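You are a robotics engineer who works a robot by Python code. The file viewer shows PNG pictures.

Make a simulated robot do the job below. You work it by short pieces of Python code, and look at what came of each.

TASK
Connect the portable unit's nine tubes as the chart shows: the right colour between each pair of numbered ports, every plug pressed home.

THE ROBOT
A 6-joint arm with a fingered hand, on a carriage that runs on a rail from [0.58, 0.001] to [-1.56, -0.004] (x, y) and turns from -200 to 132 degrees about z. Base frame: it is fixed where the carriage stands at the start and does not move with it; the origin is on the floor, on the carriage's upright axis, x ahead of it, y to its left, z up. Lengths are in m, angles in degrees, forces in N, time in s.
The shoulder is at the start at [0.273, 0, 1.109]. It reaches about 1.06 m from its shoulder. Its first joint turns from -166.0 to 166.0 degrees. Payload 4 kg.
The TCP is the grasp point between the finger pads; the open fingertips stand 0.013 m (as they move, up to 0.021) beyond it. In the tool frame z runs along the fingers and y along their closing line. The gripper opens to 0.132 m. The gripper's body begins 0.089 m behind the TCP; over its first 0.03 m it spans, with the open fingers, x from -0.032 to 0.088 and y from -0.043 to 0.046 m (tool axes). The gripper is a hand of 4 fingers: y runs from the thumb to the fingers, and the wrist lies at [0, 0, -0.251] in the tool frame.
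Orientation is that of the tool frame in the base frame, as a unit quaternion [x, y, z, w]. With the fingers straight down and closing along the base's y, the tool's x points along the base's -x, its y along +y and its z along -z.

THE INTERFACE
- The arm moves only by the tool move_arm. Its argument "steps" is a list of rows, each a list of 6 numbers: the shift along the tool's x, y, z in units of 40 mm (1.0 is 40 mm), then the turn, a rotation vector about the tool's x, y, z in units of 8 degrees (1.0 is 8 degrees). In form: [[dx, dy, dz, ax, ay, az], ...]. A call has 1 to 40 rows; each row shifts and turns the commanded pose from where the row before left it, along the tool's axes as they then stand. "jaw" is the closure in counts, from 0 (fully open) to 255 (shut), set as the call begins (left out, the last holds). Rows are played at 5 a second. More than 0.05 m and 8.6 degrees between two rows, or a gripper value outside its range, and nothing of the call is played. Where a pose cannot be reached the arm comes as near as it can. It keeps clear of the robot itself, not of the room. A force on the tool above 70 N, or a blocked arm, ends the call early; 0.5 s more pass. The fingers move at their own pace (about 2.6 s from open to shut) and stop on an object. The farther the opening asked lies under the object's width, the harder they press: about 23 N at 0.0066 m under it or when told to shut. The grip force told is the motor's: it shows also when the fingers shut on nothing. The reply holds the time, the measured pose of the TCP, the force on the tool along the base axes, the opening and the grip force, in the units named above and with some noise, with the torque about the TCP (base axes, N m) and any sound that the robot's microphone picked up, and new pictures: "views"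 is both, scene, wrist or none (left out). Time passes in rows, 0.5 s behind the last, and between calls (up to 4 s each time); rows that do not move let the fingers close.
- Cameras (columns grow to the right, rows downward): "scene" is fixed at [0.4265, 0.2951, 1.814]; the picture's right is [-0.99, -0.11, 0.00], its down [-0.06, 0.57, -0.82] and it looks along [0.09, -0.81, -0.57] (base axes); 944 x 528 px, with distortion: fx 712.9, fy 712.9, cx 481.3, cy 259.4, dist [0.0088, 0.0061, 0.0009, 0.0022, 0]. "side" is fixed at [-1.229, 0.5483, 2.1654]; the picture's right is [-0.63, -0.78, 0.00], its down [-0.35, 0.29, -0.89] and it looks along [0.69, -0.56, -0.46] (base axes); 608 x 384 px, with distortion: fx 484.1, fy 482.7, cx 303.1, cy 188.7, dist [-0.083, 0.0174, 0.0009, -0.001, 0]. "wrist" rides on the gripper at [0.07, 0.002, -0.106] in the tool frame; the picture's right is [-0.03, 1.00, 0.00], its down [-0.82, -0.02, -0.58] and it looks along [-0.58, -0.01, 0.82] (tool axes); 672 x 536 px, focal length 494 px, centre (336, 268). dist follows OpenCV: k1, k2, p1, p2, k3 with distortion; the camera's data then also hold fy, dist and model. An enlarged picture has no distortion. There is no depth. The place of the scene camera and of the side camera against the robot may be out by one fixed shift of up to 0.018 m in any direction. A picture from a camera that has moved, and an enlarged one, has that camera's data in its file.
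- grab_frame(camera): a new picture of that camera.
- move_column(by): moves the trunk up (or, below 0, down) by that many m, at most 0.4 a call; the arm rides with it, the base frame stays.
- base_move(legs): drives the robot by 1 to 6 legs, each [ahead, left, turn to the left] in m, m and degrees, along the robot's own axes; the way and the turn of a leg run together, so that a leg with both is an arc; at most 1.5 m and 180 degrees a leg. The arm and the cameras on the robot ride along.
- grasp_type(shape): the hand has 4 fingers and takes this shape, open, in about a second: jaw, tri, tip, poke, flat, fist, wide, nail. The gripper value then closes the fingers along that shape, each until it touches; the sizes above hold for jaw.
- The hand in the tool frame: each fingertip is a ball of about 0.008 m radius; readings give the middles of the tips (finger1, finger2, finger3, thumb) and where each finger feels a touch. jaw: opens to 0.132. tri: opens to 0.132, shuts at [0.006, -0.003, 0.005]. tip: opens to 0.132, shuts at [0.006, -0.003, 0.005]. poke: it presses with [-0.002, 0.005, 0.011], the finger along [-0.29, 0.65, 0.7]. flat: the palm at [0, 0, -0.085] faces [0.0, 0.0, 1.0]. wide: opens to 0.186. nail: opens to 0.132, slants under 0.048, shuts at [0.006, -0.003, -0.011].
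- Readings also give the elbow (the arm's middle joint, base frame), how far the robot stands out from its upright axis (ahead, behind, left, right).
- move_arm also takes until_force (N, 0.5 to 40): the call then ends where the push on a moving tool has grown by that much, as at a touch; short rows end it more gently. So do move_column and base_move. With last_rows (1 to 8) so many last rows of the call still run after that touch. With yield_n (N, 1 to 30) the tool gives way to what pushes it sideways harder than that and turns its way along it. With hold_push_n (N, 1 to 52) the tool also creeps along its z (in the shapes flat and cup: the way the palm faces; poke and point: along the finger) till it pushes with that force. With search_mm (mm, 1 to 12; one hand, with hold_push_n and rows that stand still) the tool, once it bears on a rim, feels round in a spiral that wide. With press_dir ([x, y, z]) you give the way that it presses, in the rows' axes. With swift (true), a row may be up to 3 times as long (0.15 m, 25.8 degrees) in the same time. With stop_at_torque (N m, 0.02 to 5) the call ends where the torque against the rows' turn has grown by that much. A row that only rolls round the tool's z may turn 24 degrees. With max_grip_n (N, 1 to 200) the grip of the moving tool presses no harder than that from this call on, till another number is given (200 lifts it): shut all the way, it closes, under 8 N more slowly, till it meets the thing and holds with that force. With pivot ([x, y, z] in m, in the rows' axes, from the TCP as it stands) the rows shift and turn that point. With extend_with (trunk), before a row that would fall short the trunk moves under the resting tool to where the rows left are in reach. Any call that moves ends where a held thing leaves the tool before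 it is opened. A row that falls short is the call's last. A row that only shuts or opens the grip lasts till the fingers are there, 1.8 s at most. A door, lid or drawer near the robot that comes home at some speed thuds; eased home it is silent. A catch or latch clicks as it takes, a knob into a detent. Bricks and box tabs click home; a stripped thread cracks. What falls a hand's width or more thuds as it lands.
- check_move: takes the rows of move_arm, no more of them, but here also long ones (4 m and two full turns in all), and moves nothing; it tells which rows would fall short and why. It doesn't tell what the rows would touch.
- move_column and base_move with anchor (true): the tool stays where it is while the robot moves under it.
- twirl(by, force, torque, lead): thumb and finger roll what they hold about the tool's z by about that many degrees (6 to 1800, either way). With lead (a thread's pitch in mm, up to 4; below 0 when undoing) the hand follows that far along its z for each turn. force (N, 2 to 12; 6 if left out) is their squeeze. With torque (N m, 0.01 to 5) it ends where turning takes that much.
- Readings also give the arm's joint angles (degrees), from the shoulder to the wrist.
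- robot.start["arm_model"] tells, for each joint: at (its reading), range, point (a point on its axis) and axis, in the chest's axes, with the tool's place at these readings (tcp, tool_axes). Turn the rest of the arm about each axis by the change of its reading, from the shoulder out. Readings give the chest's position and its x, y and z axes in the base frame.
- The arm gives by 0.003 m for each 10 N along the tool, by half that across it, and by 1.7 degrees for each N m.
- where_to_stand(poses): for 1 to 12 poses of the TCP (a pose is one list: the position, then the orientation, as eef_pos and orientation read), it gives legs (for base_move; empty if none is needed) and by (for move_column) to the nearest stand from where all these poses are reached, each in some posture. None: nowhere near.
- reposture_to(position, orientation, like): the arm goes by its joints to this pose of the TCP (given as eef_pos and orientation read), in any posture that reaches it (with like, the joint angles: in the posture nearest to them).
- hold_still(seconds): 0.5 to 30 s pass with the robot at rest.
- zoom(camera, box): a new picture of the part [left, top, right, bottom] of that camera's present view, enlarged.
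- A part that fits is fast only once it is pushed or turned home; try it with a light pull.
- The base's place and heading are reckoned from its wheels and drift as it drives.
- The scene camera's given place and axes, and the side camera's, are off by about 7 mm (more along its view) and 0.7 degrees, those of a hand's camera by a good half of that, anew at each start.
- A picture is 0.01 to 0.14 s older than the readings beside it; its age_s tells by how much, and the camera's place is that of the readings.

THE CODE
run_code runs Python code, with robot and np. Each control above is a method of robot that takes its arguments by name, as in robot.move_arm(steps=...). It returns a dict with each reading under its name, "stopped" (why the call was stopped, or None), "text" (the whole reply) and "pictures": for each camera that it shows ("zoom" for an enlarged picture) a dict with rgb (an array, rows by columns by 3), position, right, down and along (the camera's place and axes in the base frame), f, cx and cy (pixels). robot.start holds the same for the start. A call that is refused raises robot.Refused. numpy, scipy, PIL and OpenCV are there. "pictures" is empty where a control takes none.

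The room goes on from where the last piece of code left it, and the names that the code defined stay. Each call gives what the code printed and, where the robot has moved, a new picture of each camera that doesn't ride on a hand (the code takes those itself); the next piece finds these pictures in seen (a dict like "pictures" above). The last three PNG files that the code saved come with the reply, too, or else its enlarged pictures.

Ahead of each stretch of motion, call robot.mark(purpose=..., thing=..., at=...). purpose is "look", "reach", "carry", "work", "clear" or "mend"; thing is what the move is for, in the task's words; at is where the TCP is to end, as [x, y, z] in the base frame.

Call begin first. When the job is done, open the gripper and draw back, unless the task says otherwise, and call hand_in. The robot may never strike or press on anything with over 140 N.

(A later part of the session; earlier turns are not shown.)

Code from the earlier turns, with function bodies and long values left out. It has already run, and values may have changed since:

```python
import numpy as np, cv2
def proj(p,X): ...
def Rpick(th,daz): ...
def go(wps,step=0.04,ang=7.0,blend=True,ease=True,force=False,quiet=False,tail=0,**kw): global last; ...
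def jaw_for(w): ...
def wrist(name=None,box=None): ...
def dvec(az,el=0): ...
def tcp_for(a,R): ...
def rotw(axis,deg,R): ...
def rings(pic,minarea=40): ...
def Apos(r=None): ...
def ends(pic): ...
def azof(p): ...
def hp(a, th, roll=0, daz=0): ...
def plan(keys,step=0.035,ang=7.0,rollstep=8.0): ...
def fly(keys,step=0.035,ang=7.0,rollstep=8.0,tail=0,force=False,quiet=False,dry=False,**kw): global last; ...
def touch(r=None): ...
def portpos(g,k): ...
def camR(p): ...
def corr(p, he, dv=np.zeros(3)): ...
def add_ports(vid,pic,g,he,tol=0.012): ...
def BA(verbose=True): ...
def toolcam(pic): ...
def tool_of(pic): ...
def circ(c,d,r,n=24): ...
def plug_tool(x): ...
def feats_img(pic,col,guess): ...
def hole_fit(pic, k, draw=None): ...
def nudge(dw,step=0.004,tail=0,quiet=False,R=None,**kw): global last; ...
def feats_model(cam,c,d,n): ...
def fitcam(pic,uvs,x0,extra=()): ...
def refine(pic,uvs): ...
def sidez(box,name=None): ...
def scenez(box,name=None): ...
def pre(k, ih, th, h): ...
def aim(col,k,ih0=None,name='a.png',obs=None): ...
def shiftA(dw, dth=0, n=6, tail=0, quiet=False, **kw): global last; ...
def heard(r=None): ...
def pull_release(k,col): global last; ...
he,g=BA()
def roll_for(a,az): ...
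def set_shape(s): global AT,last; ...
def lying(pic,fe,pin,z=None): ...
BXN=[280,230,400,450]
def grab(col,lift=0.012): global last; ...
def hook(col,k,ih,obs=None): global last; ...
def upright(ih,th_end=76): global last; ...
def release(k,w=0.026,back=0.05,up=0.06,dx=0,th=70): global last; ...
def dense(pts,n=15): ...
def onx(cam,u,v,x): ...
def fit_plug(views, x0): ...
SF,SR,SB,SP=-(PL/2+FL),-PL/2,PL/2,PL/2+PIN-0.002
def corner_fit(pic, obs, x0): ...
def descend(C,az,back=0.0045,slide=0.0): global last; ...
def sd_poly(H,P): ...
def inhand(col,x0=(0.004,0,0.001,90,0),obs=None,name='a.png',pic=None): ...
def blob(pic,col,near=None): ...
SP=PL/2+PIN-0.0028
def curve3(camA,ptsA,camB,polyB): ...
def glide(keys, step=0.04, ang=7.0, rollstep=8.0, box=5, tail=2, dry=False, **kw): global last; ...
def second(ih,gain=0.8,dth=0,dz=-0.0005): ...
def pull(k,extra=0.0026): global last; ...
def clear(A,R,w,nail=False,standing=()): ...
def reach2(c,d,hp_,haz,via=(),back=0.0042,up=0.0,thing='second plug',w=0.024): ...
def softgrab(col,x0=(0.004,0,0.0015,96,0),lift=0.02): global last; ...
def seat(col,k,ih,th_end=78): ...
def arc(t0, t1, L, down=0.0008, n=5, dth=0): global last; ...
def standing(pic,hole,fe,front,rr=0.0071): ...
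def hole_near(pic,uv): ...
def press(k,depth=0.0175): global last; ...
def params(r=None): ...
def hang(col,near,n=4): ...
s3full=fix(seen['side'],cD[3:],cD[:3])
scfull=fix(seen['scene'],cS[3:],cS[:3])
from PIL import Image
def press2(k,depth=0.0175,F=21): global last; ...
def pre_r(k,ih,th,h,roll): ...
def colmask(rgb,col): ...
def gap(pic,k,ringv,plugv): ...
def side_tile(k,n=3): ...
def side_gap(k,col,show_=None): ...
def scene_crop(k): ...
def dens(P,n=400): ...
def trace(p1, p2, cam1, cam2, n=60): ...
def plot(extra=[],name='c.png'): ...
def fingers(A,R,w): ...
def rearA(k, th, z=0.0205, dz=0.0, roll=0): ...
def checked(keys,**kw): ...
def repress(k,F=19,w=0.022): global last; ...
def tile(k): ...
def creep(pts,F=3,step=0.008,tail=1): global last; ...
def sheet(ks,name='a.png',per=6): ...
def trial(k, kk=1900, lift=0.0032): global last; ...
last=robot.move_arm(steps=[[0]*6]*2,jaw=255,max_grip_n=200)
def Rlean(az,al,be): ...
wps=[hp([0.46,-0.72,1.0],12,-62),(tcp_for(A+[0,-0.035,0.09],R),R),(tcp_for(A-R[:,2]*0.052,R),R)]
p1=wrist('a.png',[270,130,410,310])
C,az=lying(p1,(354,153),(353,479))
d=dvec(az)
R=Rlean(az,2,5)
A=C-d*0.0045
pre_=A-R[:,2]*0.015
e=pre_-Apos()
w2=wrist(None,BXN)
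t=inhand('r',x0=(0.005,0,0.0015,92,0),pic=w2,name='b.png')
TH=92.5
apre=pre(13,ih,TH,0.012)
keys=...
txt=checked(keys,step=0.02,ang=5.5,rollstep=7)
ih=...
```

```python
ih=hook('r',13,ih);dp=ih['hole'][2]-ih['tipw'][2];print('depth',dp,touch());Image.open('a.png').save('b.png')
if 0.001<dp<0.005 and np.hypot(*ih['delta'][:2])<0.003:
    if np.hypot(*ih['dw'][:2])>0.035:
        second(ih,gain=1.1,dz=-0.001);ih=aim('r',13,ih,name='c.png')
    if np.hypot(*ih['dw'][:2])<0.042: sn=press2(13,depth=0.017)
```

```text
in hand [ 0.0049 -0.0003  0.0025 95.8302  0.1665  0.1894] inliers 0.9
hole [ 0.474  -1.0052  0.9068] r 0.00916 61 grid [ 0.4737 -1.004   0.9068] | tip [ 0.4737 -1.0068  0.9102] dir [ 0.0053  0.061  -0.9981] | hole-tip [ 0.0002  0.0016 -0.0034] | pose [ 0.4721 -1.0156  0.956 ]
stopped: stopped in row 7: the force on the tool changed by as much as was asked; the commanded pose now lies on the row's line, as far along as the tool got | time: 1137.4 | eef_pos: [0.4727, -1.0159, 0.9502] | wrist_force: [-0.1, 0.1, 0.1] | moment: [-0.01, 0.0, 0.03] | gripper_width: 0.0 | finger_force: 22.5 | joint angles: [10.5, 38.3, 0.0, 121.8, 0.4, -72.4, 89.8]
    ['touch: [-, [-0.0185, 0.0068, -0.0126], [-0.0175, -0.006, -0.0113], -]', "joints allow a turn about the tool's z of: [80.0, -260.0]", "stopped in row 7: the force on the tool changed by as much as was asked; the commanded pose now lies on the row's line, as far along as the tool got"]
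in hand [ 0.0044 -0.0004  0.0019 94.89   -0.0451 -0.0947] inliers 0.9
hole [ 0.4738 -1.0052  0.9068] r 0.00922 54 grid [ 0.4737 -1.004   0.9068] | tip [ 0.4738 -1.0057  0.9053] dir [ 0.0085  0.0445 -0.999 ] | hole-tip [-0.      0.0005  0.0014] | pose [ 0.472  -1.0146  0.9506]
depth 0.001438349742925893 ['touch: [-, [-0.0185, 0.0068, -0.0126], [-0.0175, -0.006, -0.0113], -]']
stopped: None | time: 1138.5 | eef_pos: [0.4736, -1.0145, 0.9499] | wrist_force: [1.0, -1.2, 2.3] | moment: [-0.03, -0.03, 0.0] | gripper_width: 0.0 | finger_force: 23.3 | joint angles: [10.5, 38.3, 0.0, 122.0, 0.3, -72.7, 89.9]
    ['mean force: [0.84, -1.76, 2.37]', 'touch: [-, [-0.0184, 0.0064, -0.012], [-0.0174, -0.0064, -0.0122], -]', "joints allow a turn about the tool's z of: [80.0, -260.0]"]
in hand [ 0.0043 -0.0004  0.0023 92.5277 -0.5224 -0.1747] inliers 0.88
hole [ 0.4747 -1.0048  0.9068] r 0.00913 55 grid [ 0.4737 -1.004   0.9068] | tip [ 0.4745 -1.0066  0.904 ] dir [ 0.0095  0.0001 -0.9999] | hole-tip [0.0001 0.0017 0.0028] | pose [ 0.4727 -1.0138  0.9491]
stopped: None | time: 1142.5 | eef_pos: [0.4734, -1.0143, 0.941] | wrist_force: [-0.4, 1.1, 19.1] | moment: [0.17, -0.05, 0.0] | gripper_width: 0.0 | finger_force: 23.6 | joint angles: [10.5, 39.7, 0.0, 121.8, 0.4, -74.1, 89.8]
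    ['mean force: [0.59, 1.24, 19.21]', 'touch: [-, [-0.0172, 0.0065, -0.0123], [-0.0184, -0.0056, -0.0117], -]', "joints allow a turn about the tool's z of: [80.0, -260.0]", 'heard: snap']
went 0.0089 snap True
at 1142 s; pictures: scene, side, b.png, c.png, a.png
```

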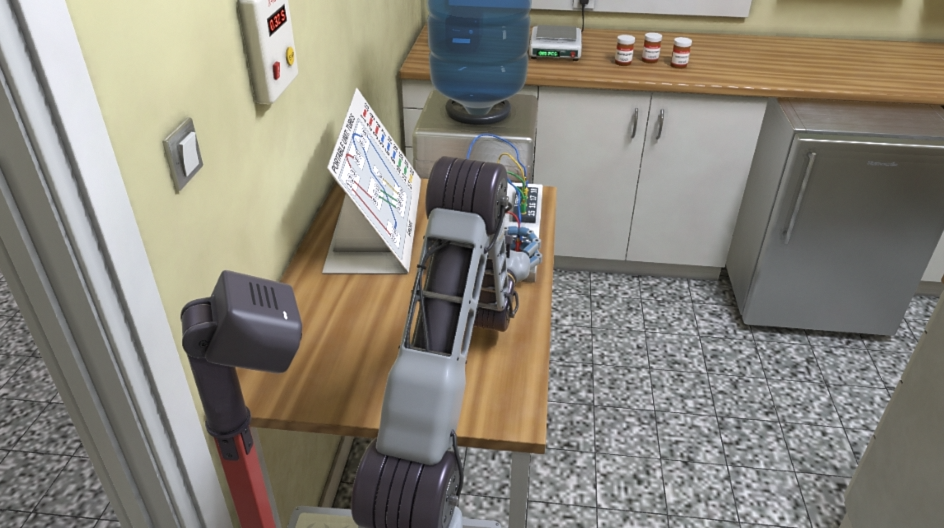

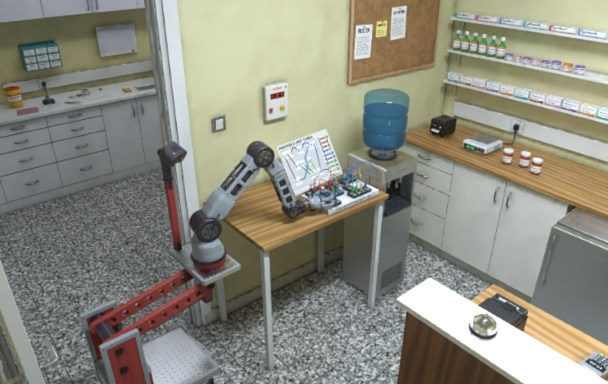

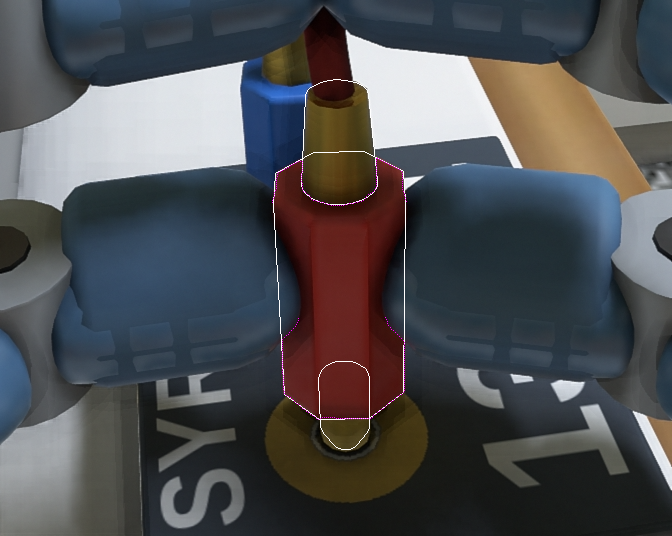

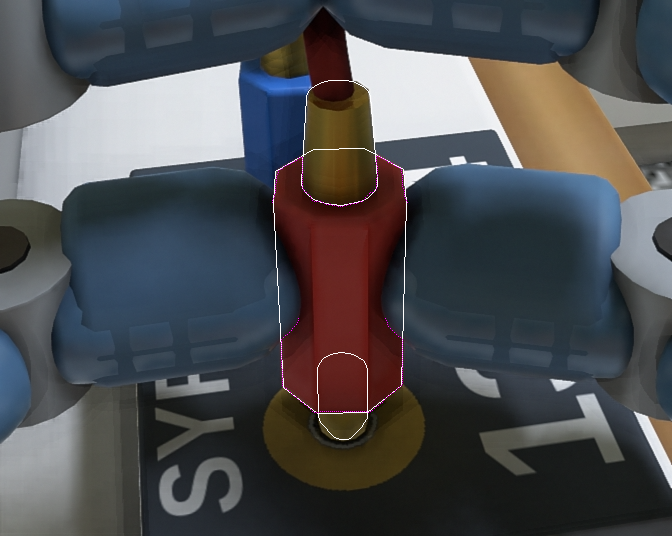

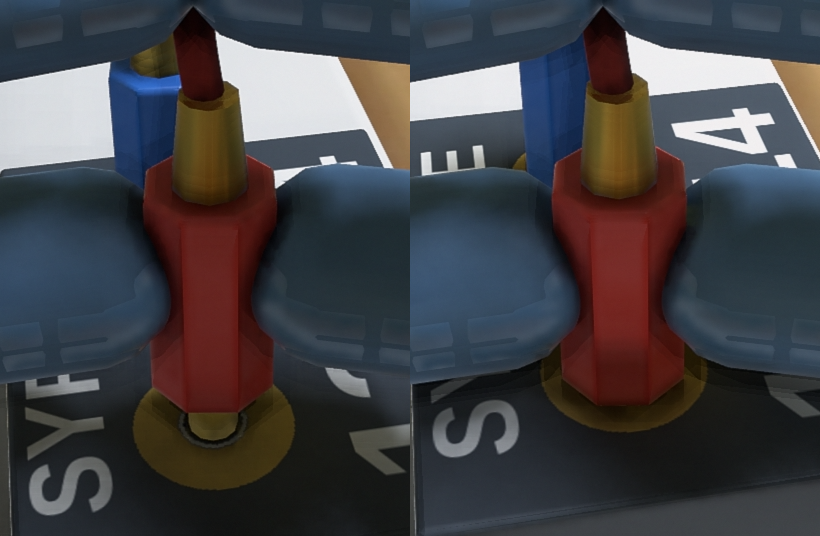

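```python
ok=trial(13,lift=0.0022);wrist('a.png',BXN)
if ok:
    f=dvec(azof(portpos(g,13)))
    robot.mark(purpose='clear',thing='red plug in port 13',at=hp([0.515,-0.87,0.995],34,0)[0].tolist())
    nudge([0,0,max(0,last['mean force'][2]/1900-0.0005)],jaw=jaw_for(0.024),tail=2,quiet=True);a=Apos()
    keys=[(a-f*0.028+[-0.001,0,0.008],90,0),(a-f*0.075+[-0.004,0,0.048],72,0),([0.492,-0.885,1.0],50,0),([0.51,-0.865,0.995],32,0)]
    txt=checked(keys,step=0.024);print(txt)
    fly(keys,step=0.024,tail=2)
    wrist('a.png');sidez([285,160,365,220],'b.png');scenez([440,210,560,330],'c.png')
```

```text
pull -6.85 rose 0.0018 []
settled 1.54 0.0021 []
every row is in reach
fingertips at the last pose, as now bent (base frame): [[0.486, -0.892, 1.014], [0.49, -0.862, 0.995], [0.53, -0.867, 0.995], [0.526, -0.897, 1.014]]
stopped: None | time: 1149.0 | eef_pos: [0.5066, -0.8856, 0.9968] | wrist_force: [1.1, -0.3, 0.1] | moment: [0.01, 0.02, -0.02] | gripper_width: 0.0244 | finger_force: 0.0 | joint angles: [9.0, 9.4, 0.0, 114.2, -0.5, 24.6, 90.5]
    ['mean force: [0.05, 0.27, 0.06]', "joints allow a turn about the tool's z of: [80.0, -260.0]"]
at 1149 s; pictures: scene, side, a.png, b.png, c.png
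```

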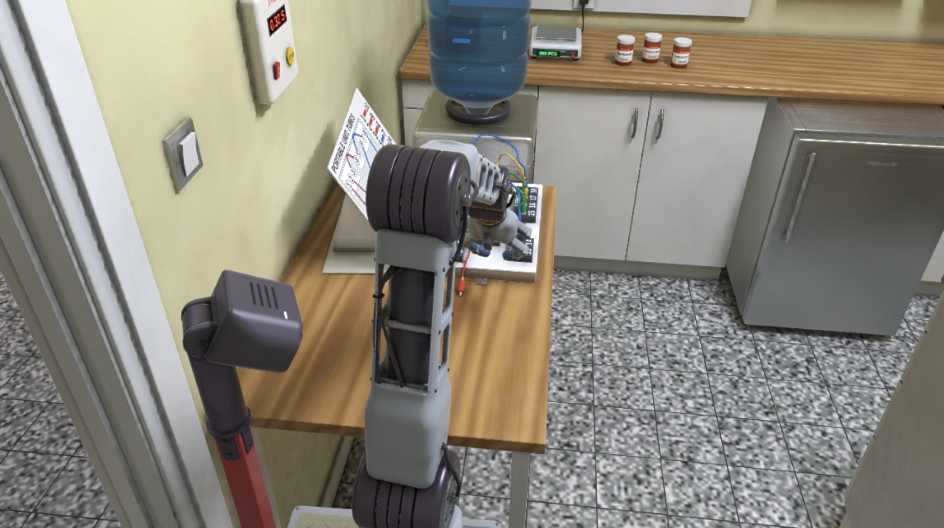

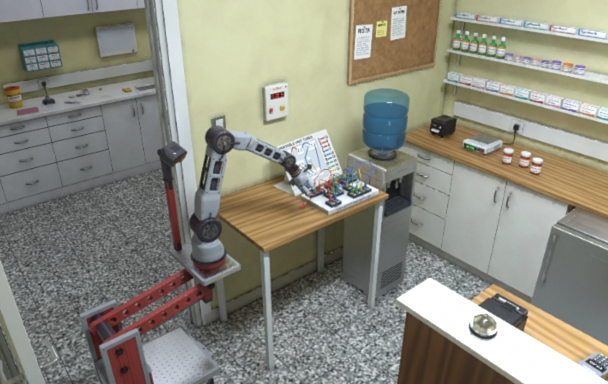

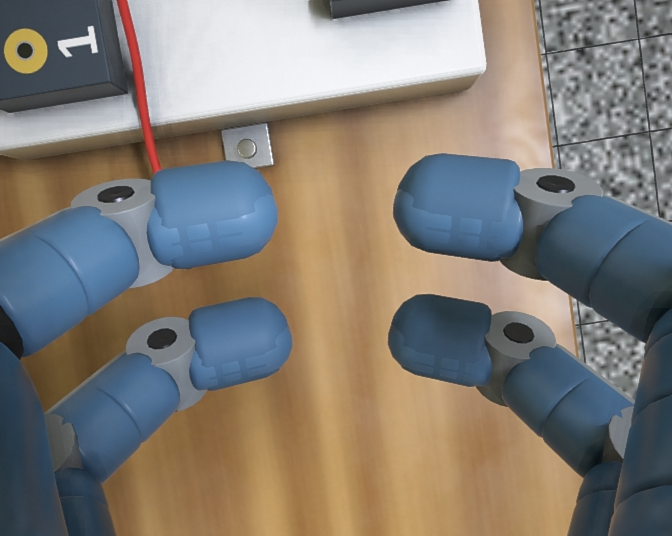

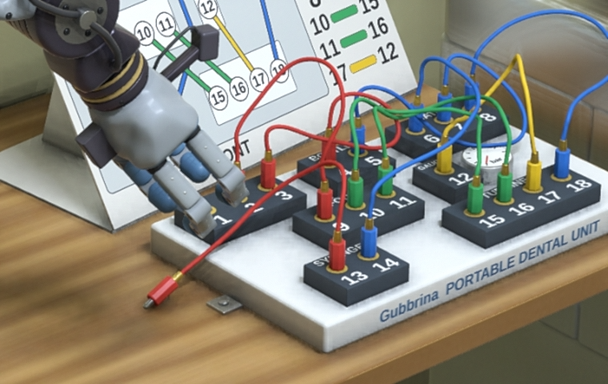

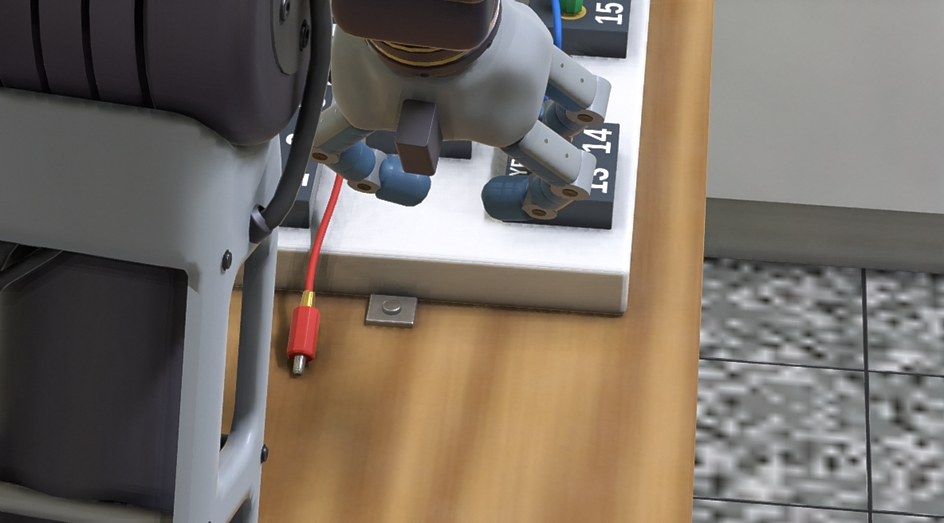

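```python
c0=np.array([0.585,-0.906,0.872])
u,v=proj(s3full,c0)[0];bs=[int(u-9),int(v-7),int(u+9),int(v+5)];sd=sidez(bs,'b.png')
u,v=proj(scfull,c0)[0];sc=scenez([int(u-22),int(v-16),int(u+22),int(v+12)],'c.png')
sheet([13,14,9,15,11],'a.png',5)
```

```text
at 1149 s; pictures: b.png, c.png, a.png
```

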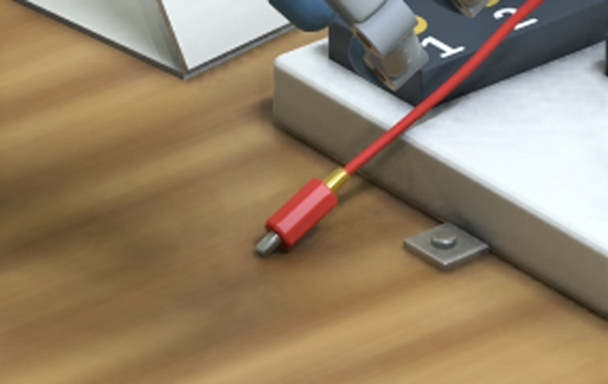

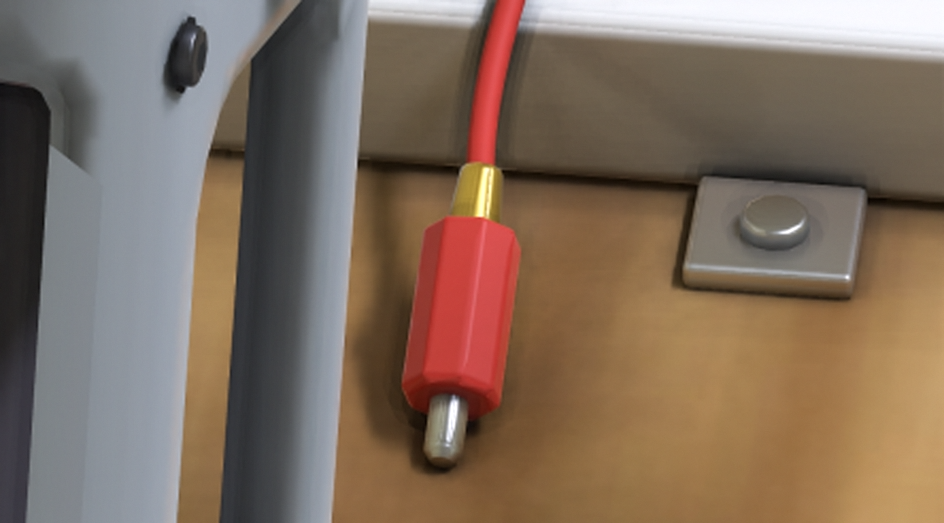

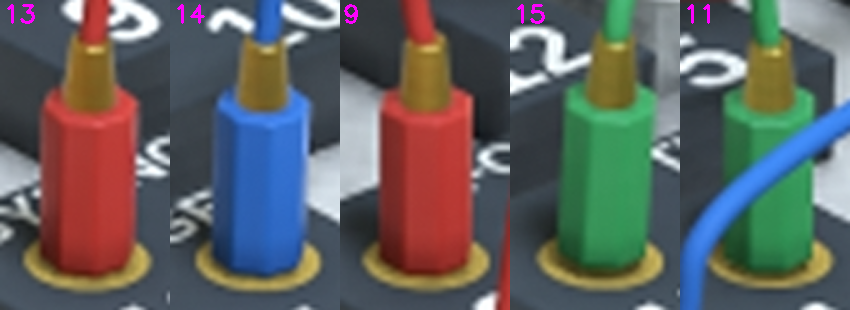

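```python
c,d=fit_plug([(sd,{SF:(343,172),SB:(277,234),SP:(263,247)},3),(sc,{SF:(482,170),SB:(451,398),SP:(443,447)},4)],[0.585,-0.906,0.872,85,20])
az=np.degrees(np.arctan2(d[1],d[0]));c[2]=0.871
for pt in (15,20,24,28):
    R=Rpick(90+pt,az);print(pt,clear(c-d*0.004-R[:,2]*0.0012,R,0.019,nail=True))
R=Rpick(90+24,az);A=c-d*0.004-R[:,2]*0.0012
robot.mark(purpose='reach',thing='second plug of the red tube from port 13',at=tcp_for(A,R).tolist())
wps=[(tcp_for(A-R[:,2]*0.085+[-0.008,0,0],R),R),(tcp_for(A-R[:,2]*0.05,R),R)]
go(wps,step=0.024,ang=5,tail=2,jaw=jaw_for(0.019))
w1=wrist('a.png',[270,120,410,320]);print([proj(corr(w1,he),c+d*s)[0].round(0) for s in (SF,SR,SB,SP)])
```

```text
centre [ 0.5871 -0.9045  0.8708] az,pitch [89.6 25.6] res [ 0.5 -0.4 -0.4  0.3  0.  -0.2 -0.1 -0.  -0.2  0.9  0.3 -0.7]
15 (np.float64(0.0033), 7, array([ 0.018, -0.018, -0.01 ]))
20 (np.float64(0.0043), 7, array([ 0.018, -0.018, -0.01 ]))
24 (np.float64(0.0054), 7, array([ 0.018, -0.018, -0.01 ]))
28 (np.float64(0.0061), 8, array([-0.018, -0.018, -0.01 ]))
stopped: None | time: 1151.0 | eef_pos: [0.5876, -0.9086, 0.9169] | wrist_force: [-0.7, 0.6, 0.3] | moment: [-0.01, -0.01, 0.02] | gripper_width: 0.0183 | finger_force: 0.0 | joint angles: [1.0, 19.4, 0.0, 110.9, -0.7, 25.7, 91.8]
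    ['mean force: [-0.13, 0.17, -0.16]', "joints allow a turn about the tool's z of: [80.0, -260.0]"]
[array([352., 146.]), array([354., 224.]), array([356., 399.]), array([357., 439.])]
at 1151 s; pictures: scene, side, a.png
```

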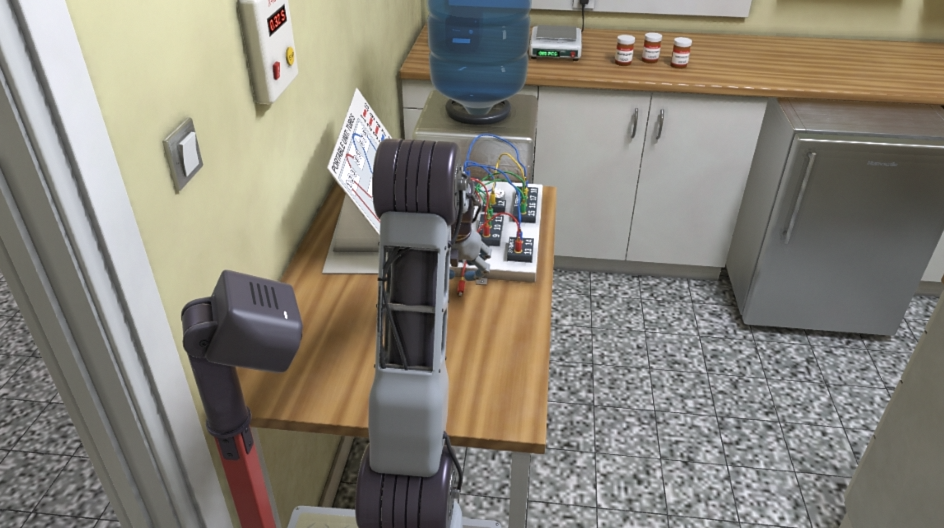

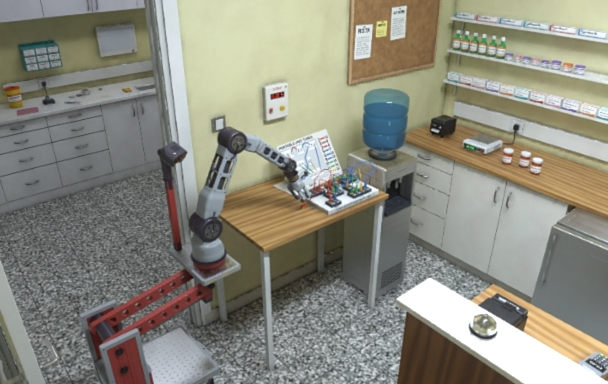

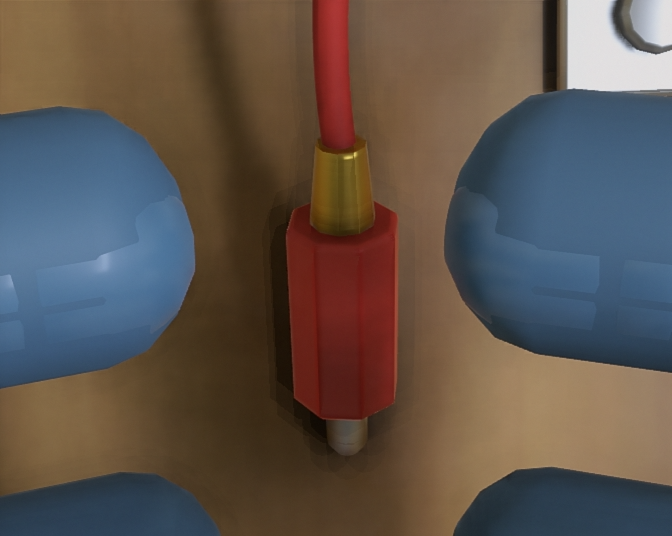

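```python
c1=corr(w1,he)
c,d=fit_plug([(c1,{SF:(341,146),SR:(342,222),SB:(346,397),SP:(347,435)},1.5),(sd,{SF:(343,172),SB:(277,234),SP:(263,247)},3),(sc,{SF:(482,170),SB:(451,398),SP:(443,447)},4)],[0.585,-0.906,0.872,85,20])
A=c-d*0.0045-R[:,2]*0.0008
e=A-Apos();print('move',R.T@e)
nudge(e-R[:,2]*0.007,step=0.011,tail=2,quiet=True)
e=A-Apos();print('rest',R.T@e)
nudge(e*np.array([0.7,1,1]),step=0.003,tail=2,until_force=3);print(R.T@(A-Apos()),Apos())
w2=wrist(None,BXN);sidez(bs,'b.png')
t=inhand('r',x0=(0.004,0,0.0012,88,0),pic=w2,name='a.png')
```

```text
centre [ 0.5883 -0.9048  0.8705] az,pitch [89.7 26.4] res [ 0.2 -0.7  0.7  0.6  0.7 -0.6  0.7  0.2 -0.1 -0.8 -0.9  0.2 -0.4 -0.2 -2.3 -0.2 -2.3  1.1 -1.8 -0.4]
move [ 0.0001 -0.0007  0.0503]
rest [0.0004 0.     0.0062]
stopped: None | time: 1153.5 | eef_pos: [0.5882, -0.9282, 0.8699] | wrist_force: [0.6, 0.2, 0.1] | moment: [0.02, 0.03, 0.02] | gripper_width: 0.0183 | finger_force: 0.0 | joint angles: [1.0, 25.4, 0.0, 109.6, -0.8, 20.9, 91.9]
    ['mean force: [-0.06, -0.35, 0.1]', "joints allow a turn about the tool's z of: [80.0, -260.0]"]
[ 0.0014  0.     -0.0006] [ 0.5883 -0.9075  0.8721]
in hand [ 0.0011  0.0003  0.0008 86.2168  0.0875  8.1511] inliers 0.93
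at 1154 s; pictures: scene, side, b.png, a.png
```

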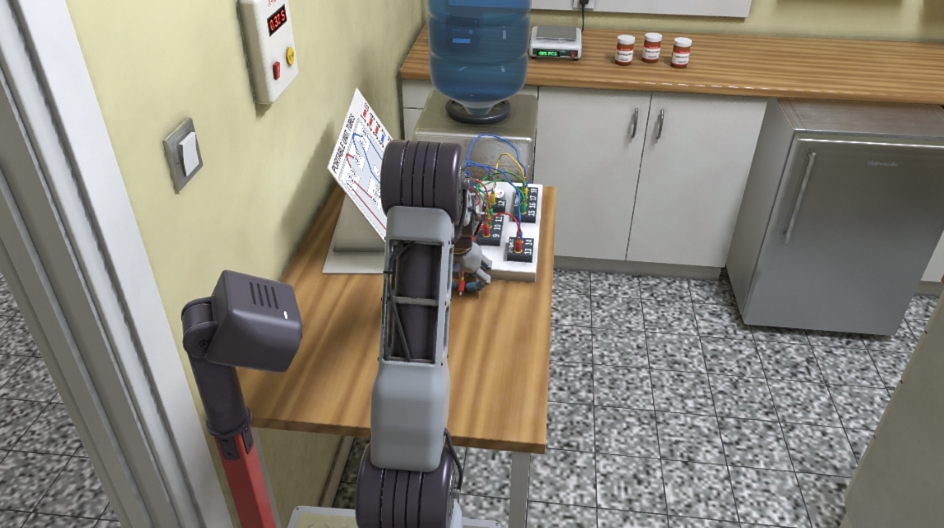

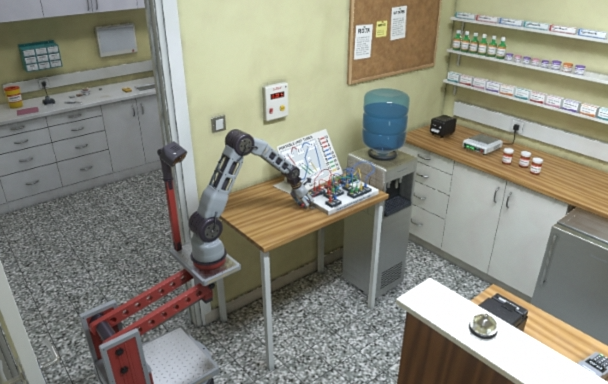

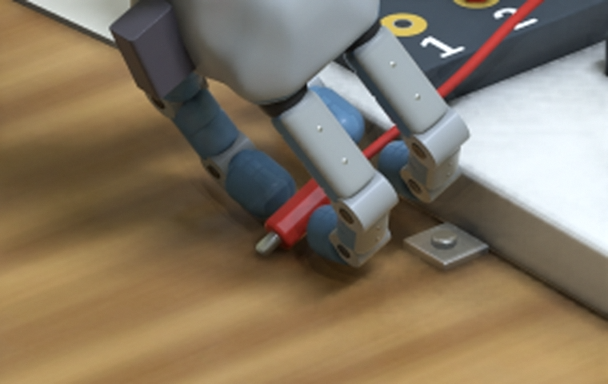

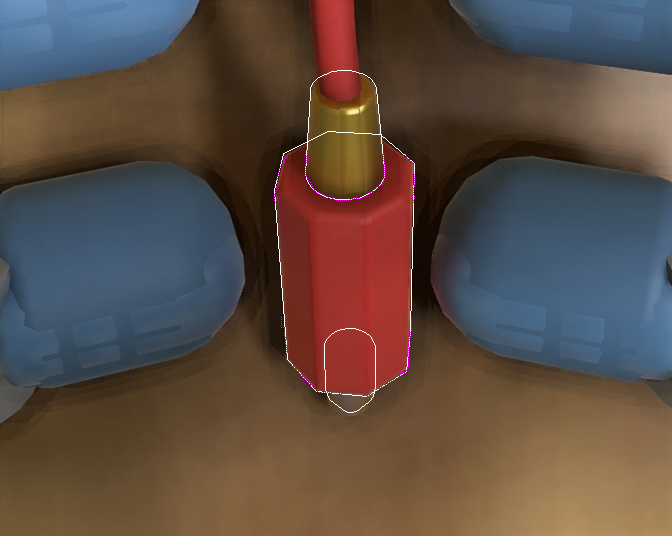

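```python
nudge(R@np.array([0.0026,0.0003,-0.0003]),quiet=True)
ih=softgrab('r',x0=(0.004,0,0.0012,87,0));wrist('c.png')
```

```text
stopped: None | time: 1155.7 | eef_pos: [0.5882, -0.9304, 0.873] | wrist_force: [0.8, 0.0, 0.8] | moment: [-0.07, 0.0, -0.02] | gripper_width: 0.0027 | finger_force: 5.7 | joint angles: [1.0, 25.5, 0.0, 109.2, -0.8, 21.3, 91.9]
    ['mean force: [-0.12, 0.04, 0.1]', 'touch: [-, [-0.0196, 0.007, -0.0111], [-0.0191, -0.0056, -0.0105], -]', "joints allow a turn about the tool's z of: [80.0, -260.0]"]
stopped: None | time: 1156.2 | eef_pos: [0.5881, -0.9305, 0.873] | wrist_force: [0.1, 0.0, 0.6] | moment: [0.02, -0.03, -0.03] | gripper_width: 0.0012 | finger_force: 23.3 | joint angles: [1.0, 25.5, 0.0, 109.2, -0.9, 21.3, 91.9]
    ['mean force: [0.04, 0.31, 0.14]', 'touch: [-, [-0.0188, 0.0066, -0.0122], [-0.0176, -0.0061, -0.0121], -]', "joints allow a turn about the tool's z of: [80.0, -260.0]"]
stopped: None | time: 1157.3 | eef_pos: [0.588, -0.9323, 0.8904] | wrist_force: [0.5, -0.3, 0.1] | moment: [0.0, 0.0, 0.01] | gripper_width: 0.0012 | finger_force: 22.7 | joint angles: [1.0, 24.1, 0.0, 107.8, -0.8, 24.0, 91.8]
    ['touch: [-, [-0.0185, 0.0074, -0.0122], [-0.0183, -0.0061, -0.0118], -]', "joints allow a turn about the tool's z of: [80.0, -260.0]"]
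[[0.0174, 0.0054, -0.0114], [-0.0173, 0.0126, -0.0125], [-0.0179, -0.0113, -0.0126], [0.0183, -0.0077, -0.0109]]
in hand [ 0.005  -0.0005 -0.0002 88.2943  1.4594  1.384 ] inliers 0.89
at 1157 s; pictures: scene, side, a.png, c.png
```

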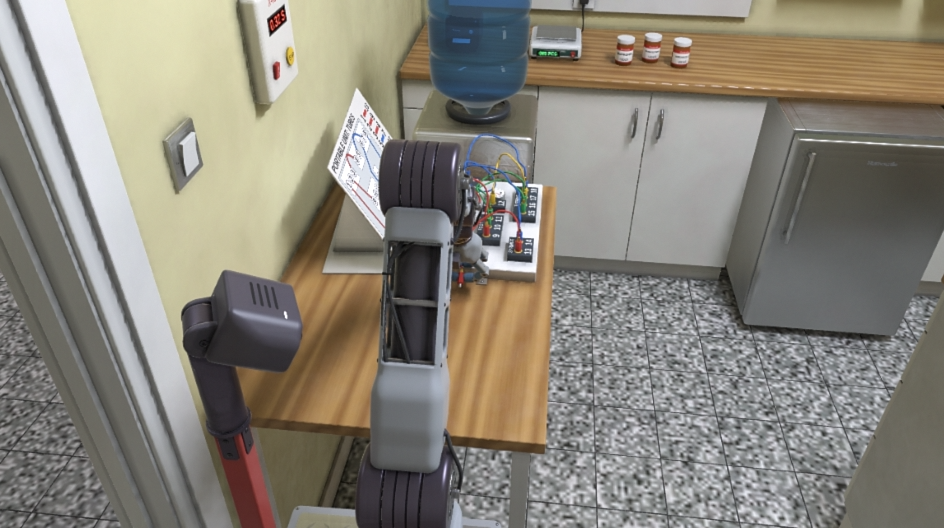

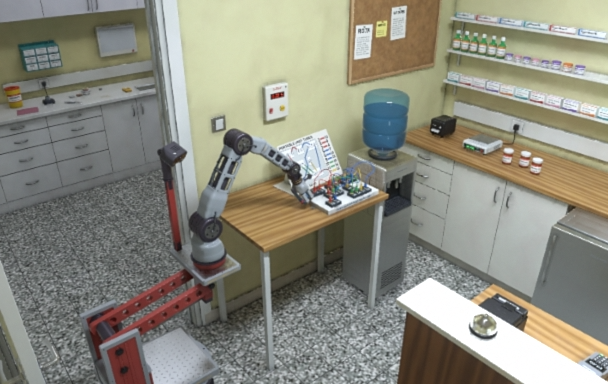

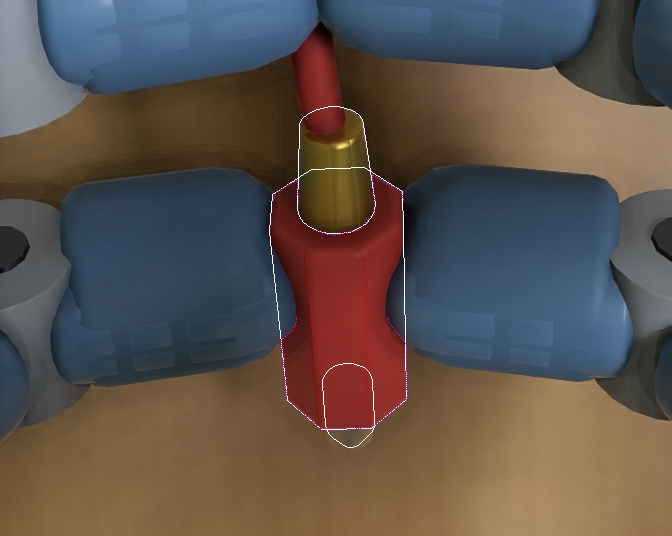

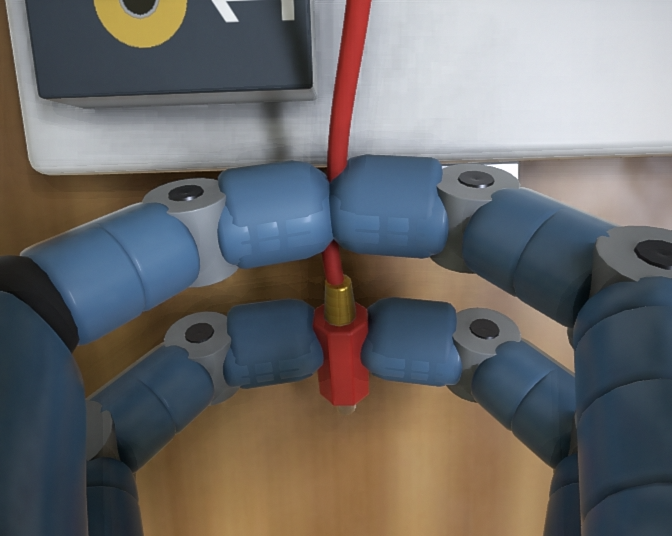

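```python
k=1;TH=89;apre,dw=pre_r(1,ih,TH,0.012,1.3);print(apre,dw)
keys=[([0.594,-0.917,0.94],33,0),([0.612,-0.94,0.974],60,0.5),([0.623,-0.974,0.968],82,1),(apre,TH,1.3)]
txt=checked(keys,step=0.02,ang=6);print(txt)
robot.mark(purpose='carry',thing='red tube, second plug to port 1',at=hp(apre,TH)[0].tolist())
if txt.startswith('every row'):
    fly(keys,step=0.02,ang=6,tail=2)
    ih=aim('r',1,ih);sidez([285,160,365,220],'b.png');wrist('c.png')
```

```text
[ 0.6252 -0.9856  0.9462] [-0.002  -0.0125 -0.9999]
every row is in reach
fingertips at the last pose, as now bent (base frame): [[0.62, -0.986, 0.983], [0.613, -0.985, 0.947], [0.636, -0.984, 0.948], [0.632, -0.986, 0.984]]
stopped: None | time: 1160.7 | eef_pos: [0.624, -0.997, 0.9663] | wrist_force: [0.2, -0.4, -1.2] | moment: [-0.04, -0.01, 0.0] | gripper_width: 0.0009 | finger_force: 23.3 | joint angles: [-1.9, 32.6, 0.0, 126.5, -0.2, -68.1, 91.3]
    ['mean force: [-0.39, -0.43, -0.2]', 'touch: [-, [-0.0191, 0.0076, -0.0124], [-0.0173, -0.006, -0.0117], -]', "joints allow a turn about the tool's z of: [80.0, -260.0]"]
in hand [ 0.0063 -0.0006  0.0013 89.2294  1.3154  1.9799] inliers 0.79
hole [ 0.6257 -0.9873  0.9068] r 0.00913 67 grid [ 0.6256 -0.9857  0.9068] | tip [ 0.6253 -0.9876  0.9195] dir [-0.0001  0.0043 -1.    ] | hole-tip [ 0.0005  0.0004 -0.0127] | pose [ 0.6249 -0.9973  0.966 ]
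at 1161 s; pictures: scene, side, a.png, b.png, c.png
```

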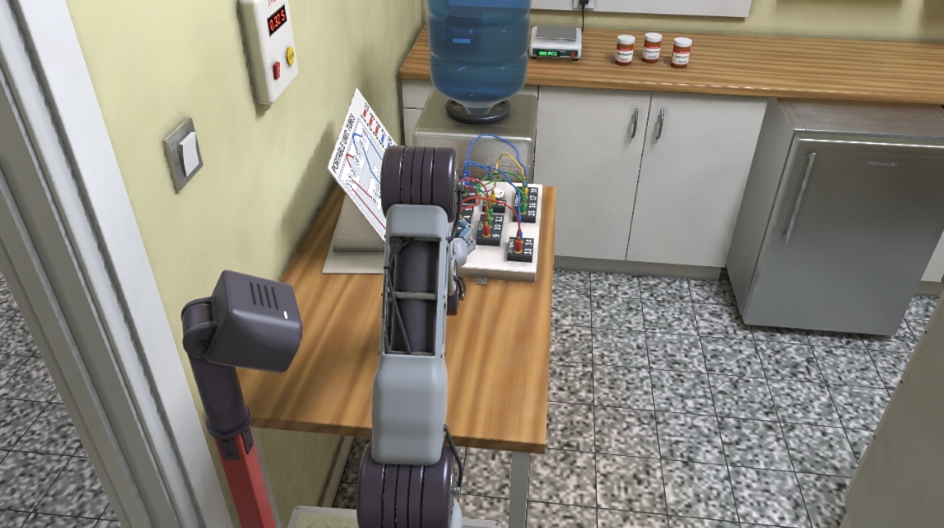

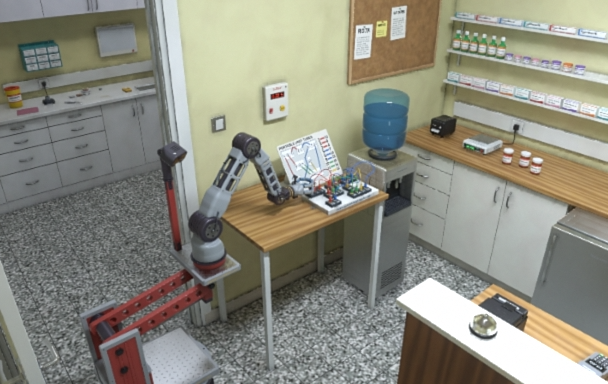

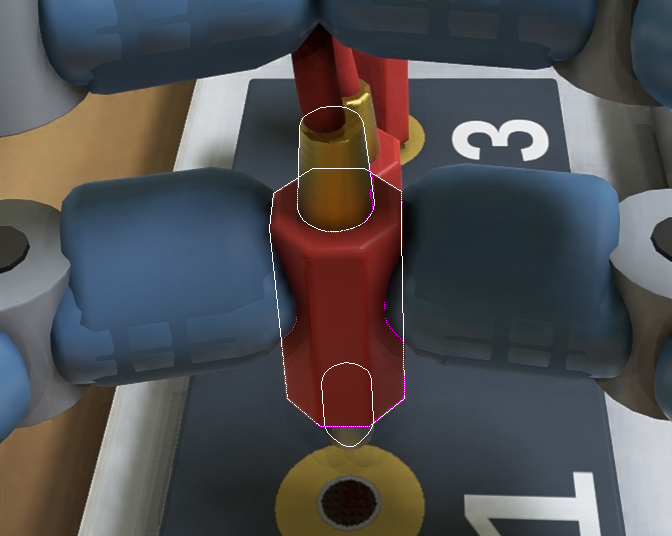

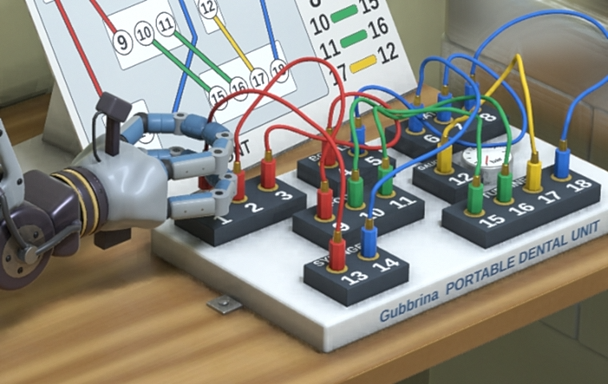

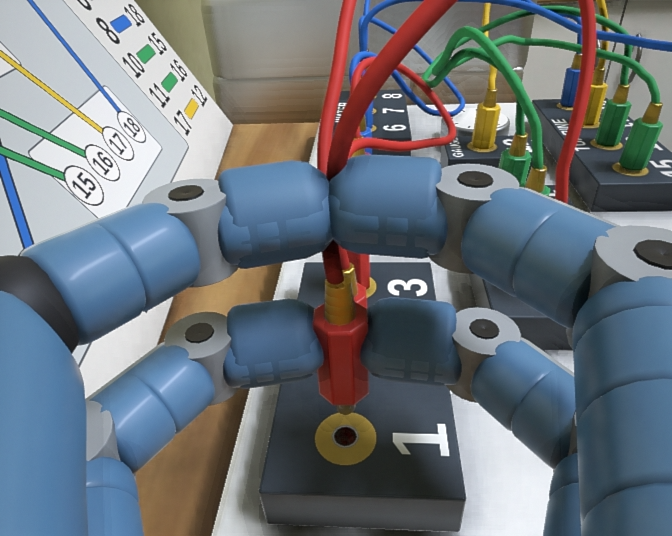

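```python
ih=hook('r',1,ih);dp=ih['hole'][2]-ih['tipw'][2];print('depth',dp,touch());Image.open('a.png').save('b.png')
if 0.001<dp<0.005 and np.hypot(*ih['delta'][:2])<0.003 and np.hypot(*ih['dw'][:2])<0.042:
    sn=press2(1,depth=0.0175)
```

```text
in hand [ 0.0062 -0.0006  0.0012 89.1958  1.4568  2.5493] inliers 0.7
hole [ 0.626  -0.9869  0.9068] r 0.00912 56 grid [ 0.6256 -0.9857  0.9068] | tip [ 0.6264 -0.9876  0.91  ] dir [-0.0033  0.005  -1.0001] | hole-tip [-0.0004  0.0007 -0.0032] | pose [ 0.6261 -0.9974  0.9564]
stopped: stopped in row 8: the force on the tool changed by as much as was asked; the commanded pose now lies on the row's line, as far along as the tool got | time: 1163.6 | eef_pos: [0.6263, -0.9984, 0.9508] | wrist_force: [0.0, -0.2, 0.3] | moment: [-0.02, 0.01, 0.0] | gripper_width: 0.0009 | finger_force: 22.9 | joint angles: [-2.0, 34.7, 0.0, 126.3, -0.1, -69.9, 91.2]
    ['touch: [-, [-0.0193, 0.0069, -0.0123], [-0.0185, -0.0057, -0.0123], -]', "joints allow a turn about the tool's z of: [80.0, -260.0]", "stopped in row 8: the force on the tool changed by as much as was asked; the commanded pose now lies on the row's line, as far along as the tool got"]
in hand [ 0.0057 -0.0006  0.0007 88.393   1.5662  1.1879] inliers 0.7
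hole [ 0.626  -0.9867  0.9068] r 0.00918 50 grid [ 0.6256 -0.9857  0.9068] | tip [ 0.6261 -0.9874  0.9049] dir [-0.0063 -0.0114 -0.9999] | hole-tip [-0.0002  0.0006  0.0019] | pose [ 0.6261 -0.9972  0.9508]
depth 0.0019187328266301318 ['touch: [-, [-0.0193, 0.0069, -0.0123], [-0.0185, -0.0057, -0.0123], -]']
stopped: None | time: 1166.4 | eef_pos: [0.6267, -0.9979, 0.9413] | wrist_force: [-1.5, -0.6, 18.6] | moment: [0.21, 0.07, 0.02] | gripper_width: 0.0009 | finger_force: 23.5 | joint angles: [-2.0, 36.2, 0.0, 126.2, 0.0, -71.6, 91.2]
    ['mean force: [-1.22, -0.99, 18.58]', 'touch: [-, [-0.0187, 0.0079, -0.0115], [-0.0177, -0.0064, -0.0121], -]', "joints allow a turn about the tool's z of: [80.0, -260.0]", 'heard: snap']
went 0.0095 snap True
at 1166 s; pictures: scene, side, b.png, a.png
```

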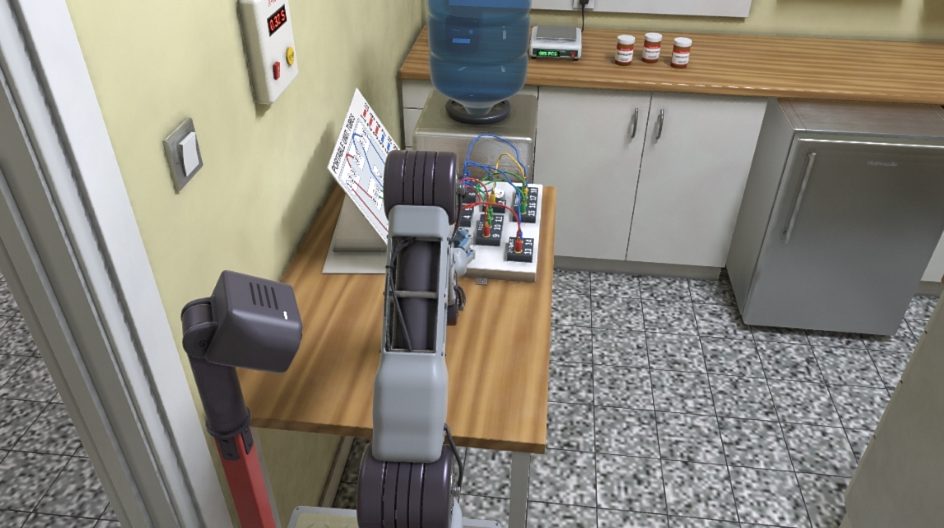

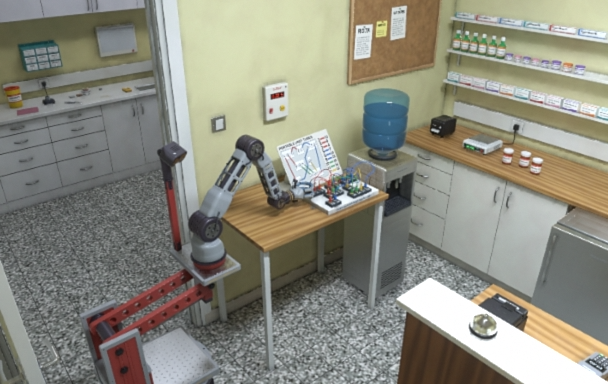

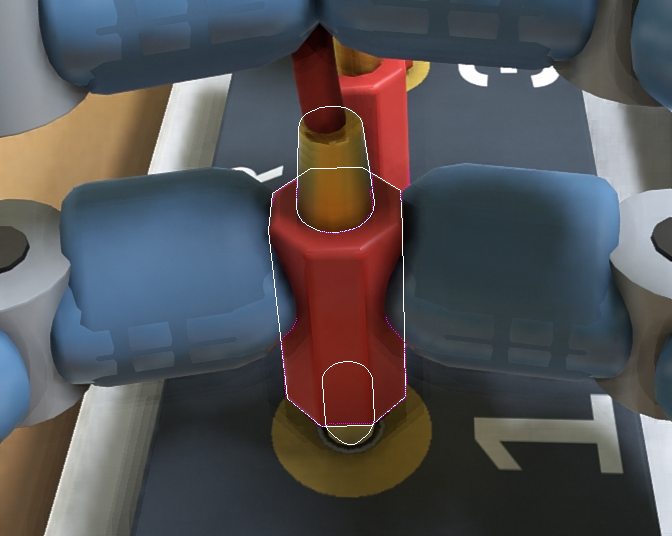

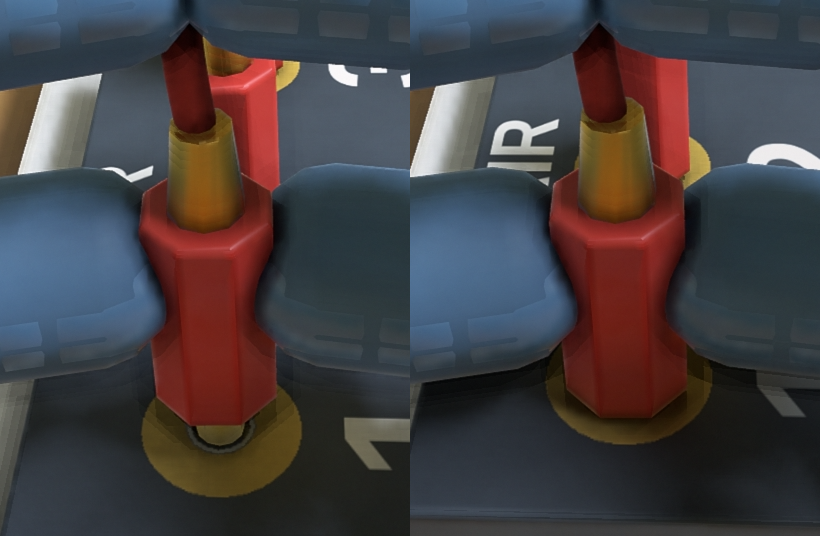

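```python
ok=trial(1,lift=0.0018)
if ok:
    f=dvec(azof(portpos(g,1)))
    robot.mark(purpose='clear',thing='red plug in port 1',at=hp([0.615,-0.84,1.06],55,0)[0].tolist())
    nudge([0,0,max(0,last['mean force'][2]/1900-0.0005)],jaw=jaw_for(0.026),tail=2,quiet=True);a=Apos()
    keys=[(a-f*0.028+[0,0,0.008],88,1),(a-f*0.075+[0,0,0.05],76,0),([0.615,-0.85,1.05],60,0)]
    txt=checked(keys,step=0.026);print(txt)
    fly(keys,step=0.026,tail=1)
    sheet(list(range(1,19)),'a.png',6);sidez([300,152,375,212],'b.png');wrist('c.png')
```

```text
pull -4.87 rose 0.0019 []
settled 4.59 0.001 []
every row is in reach
fingertips at the last pose, as now bent (base frame): [[0.593, -0.87, 1.082], [0.592, -0.852, 1.051], [0.636, -0.85, 1.051], [0.637, -0.868, 1.082]]
stopped: None | time: 1172.8 | eef_pos: [0.615, -0.8705, 1.0616] | wrist_force: [0.1, 0.2, 0.6] | moment: [0.01, 0.0, 0.01] | gripper_width: 0.0267 | finger_force: 0.0 | joint angles: [-1.7, -1.9, 0.0, 131.9, -0.6, -10.2, 90.4]
    ["joints allow a turn about the tool's z of: [80.0, -270.0]"]
at 1173 s; pictures: scene, side, a.png, b.png, c.png
```

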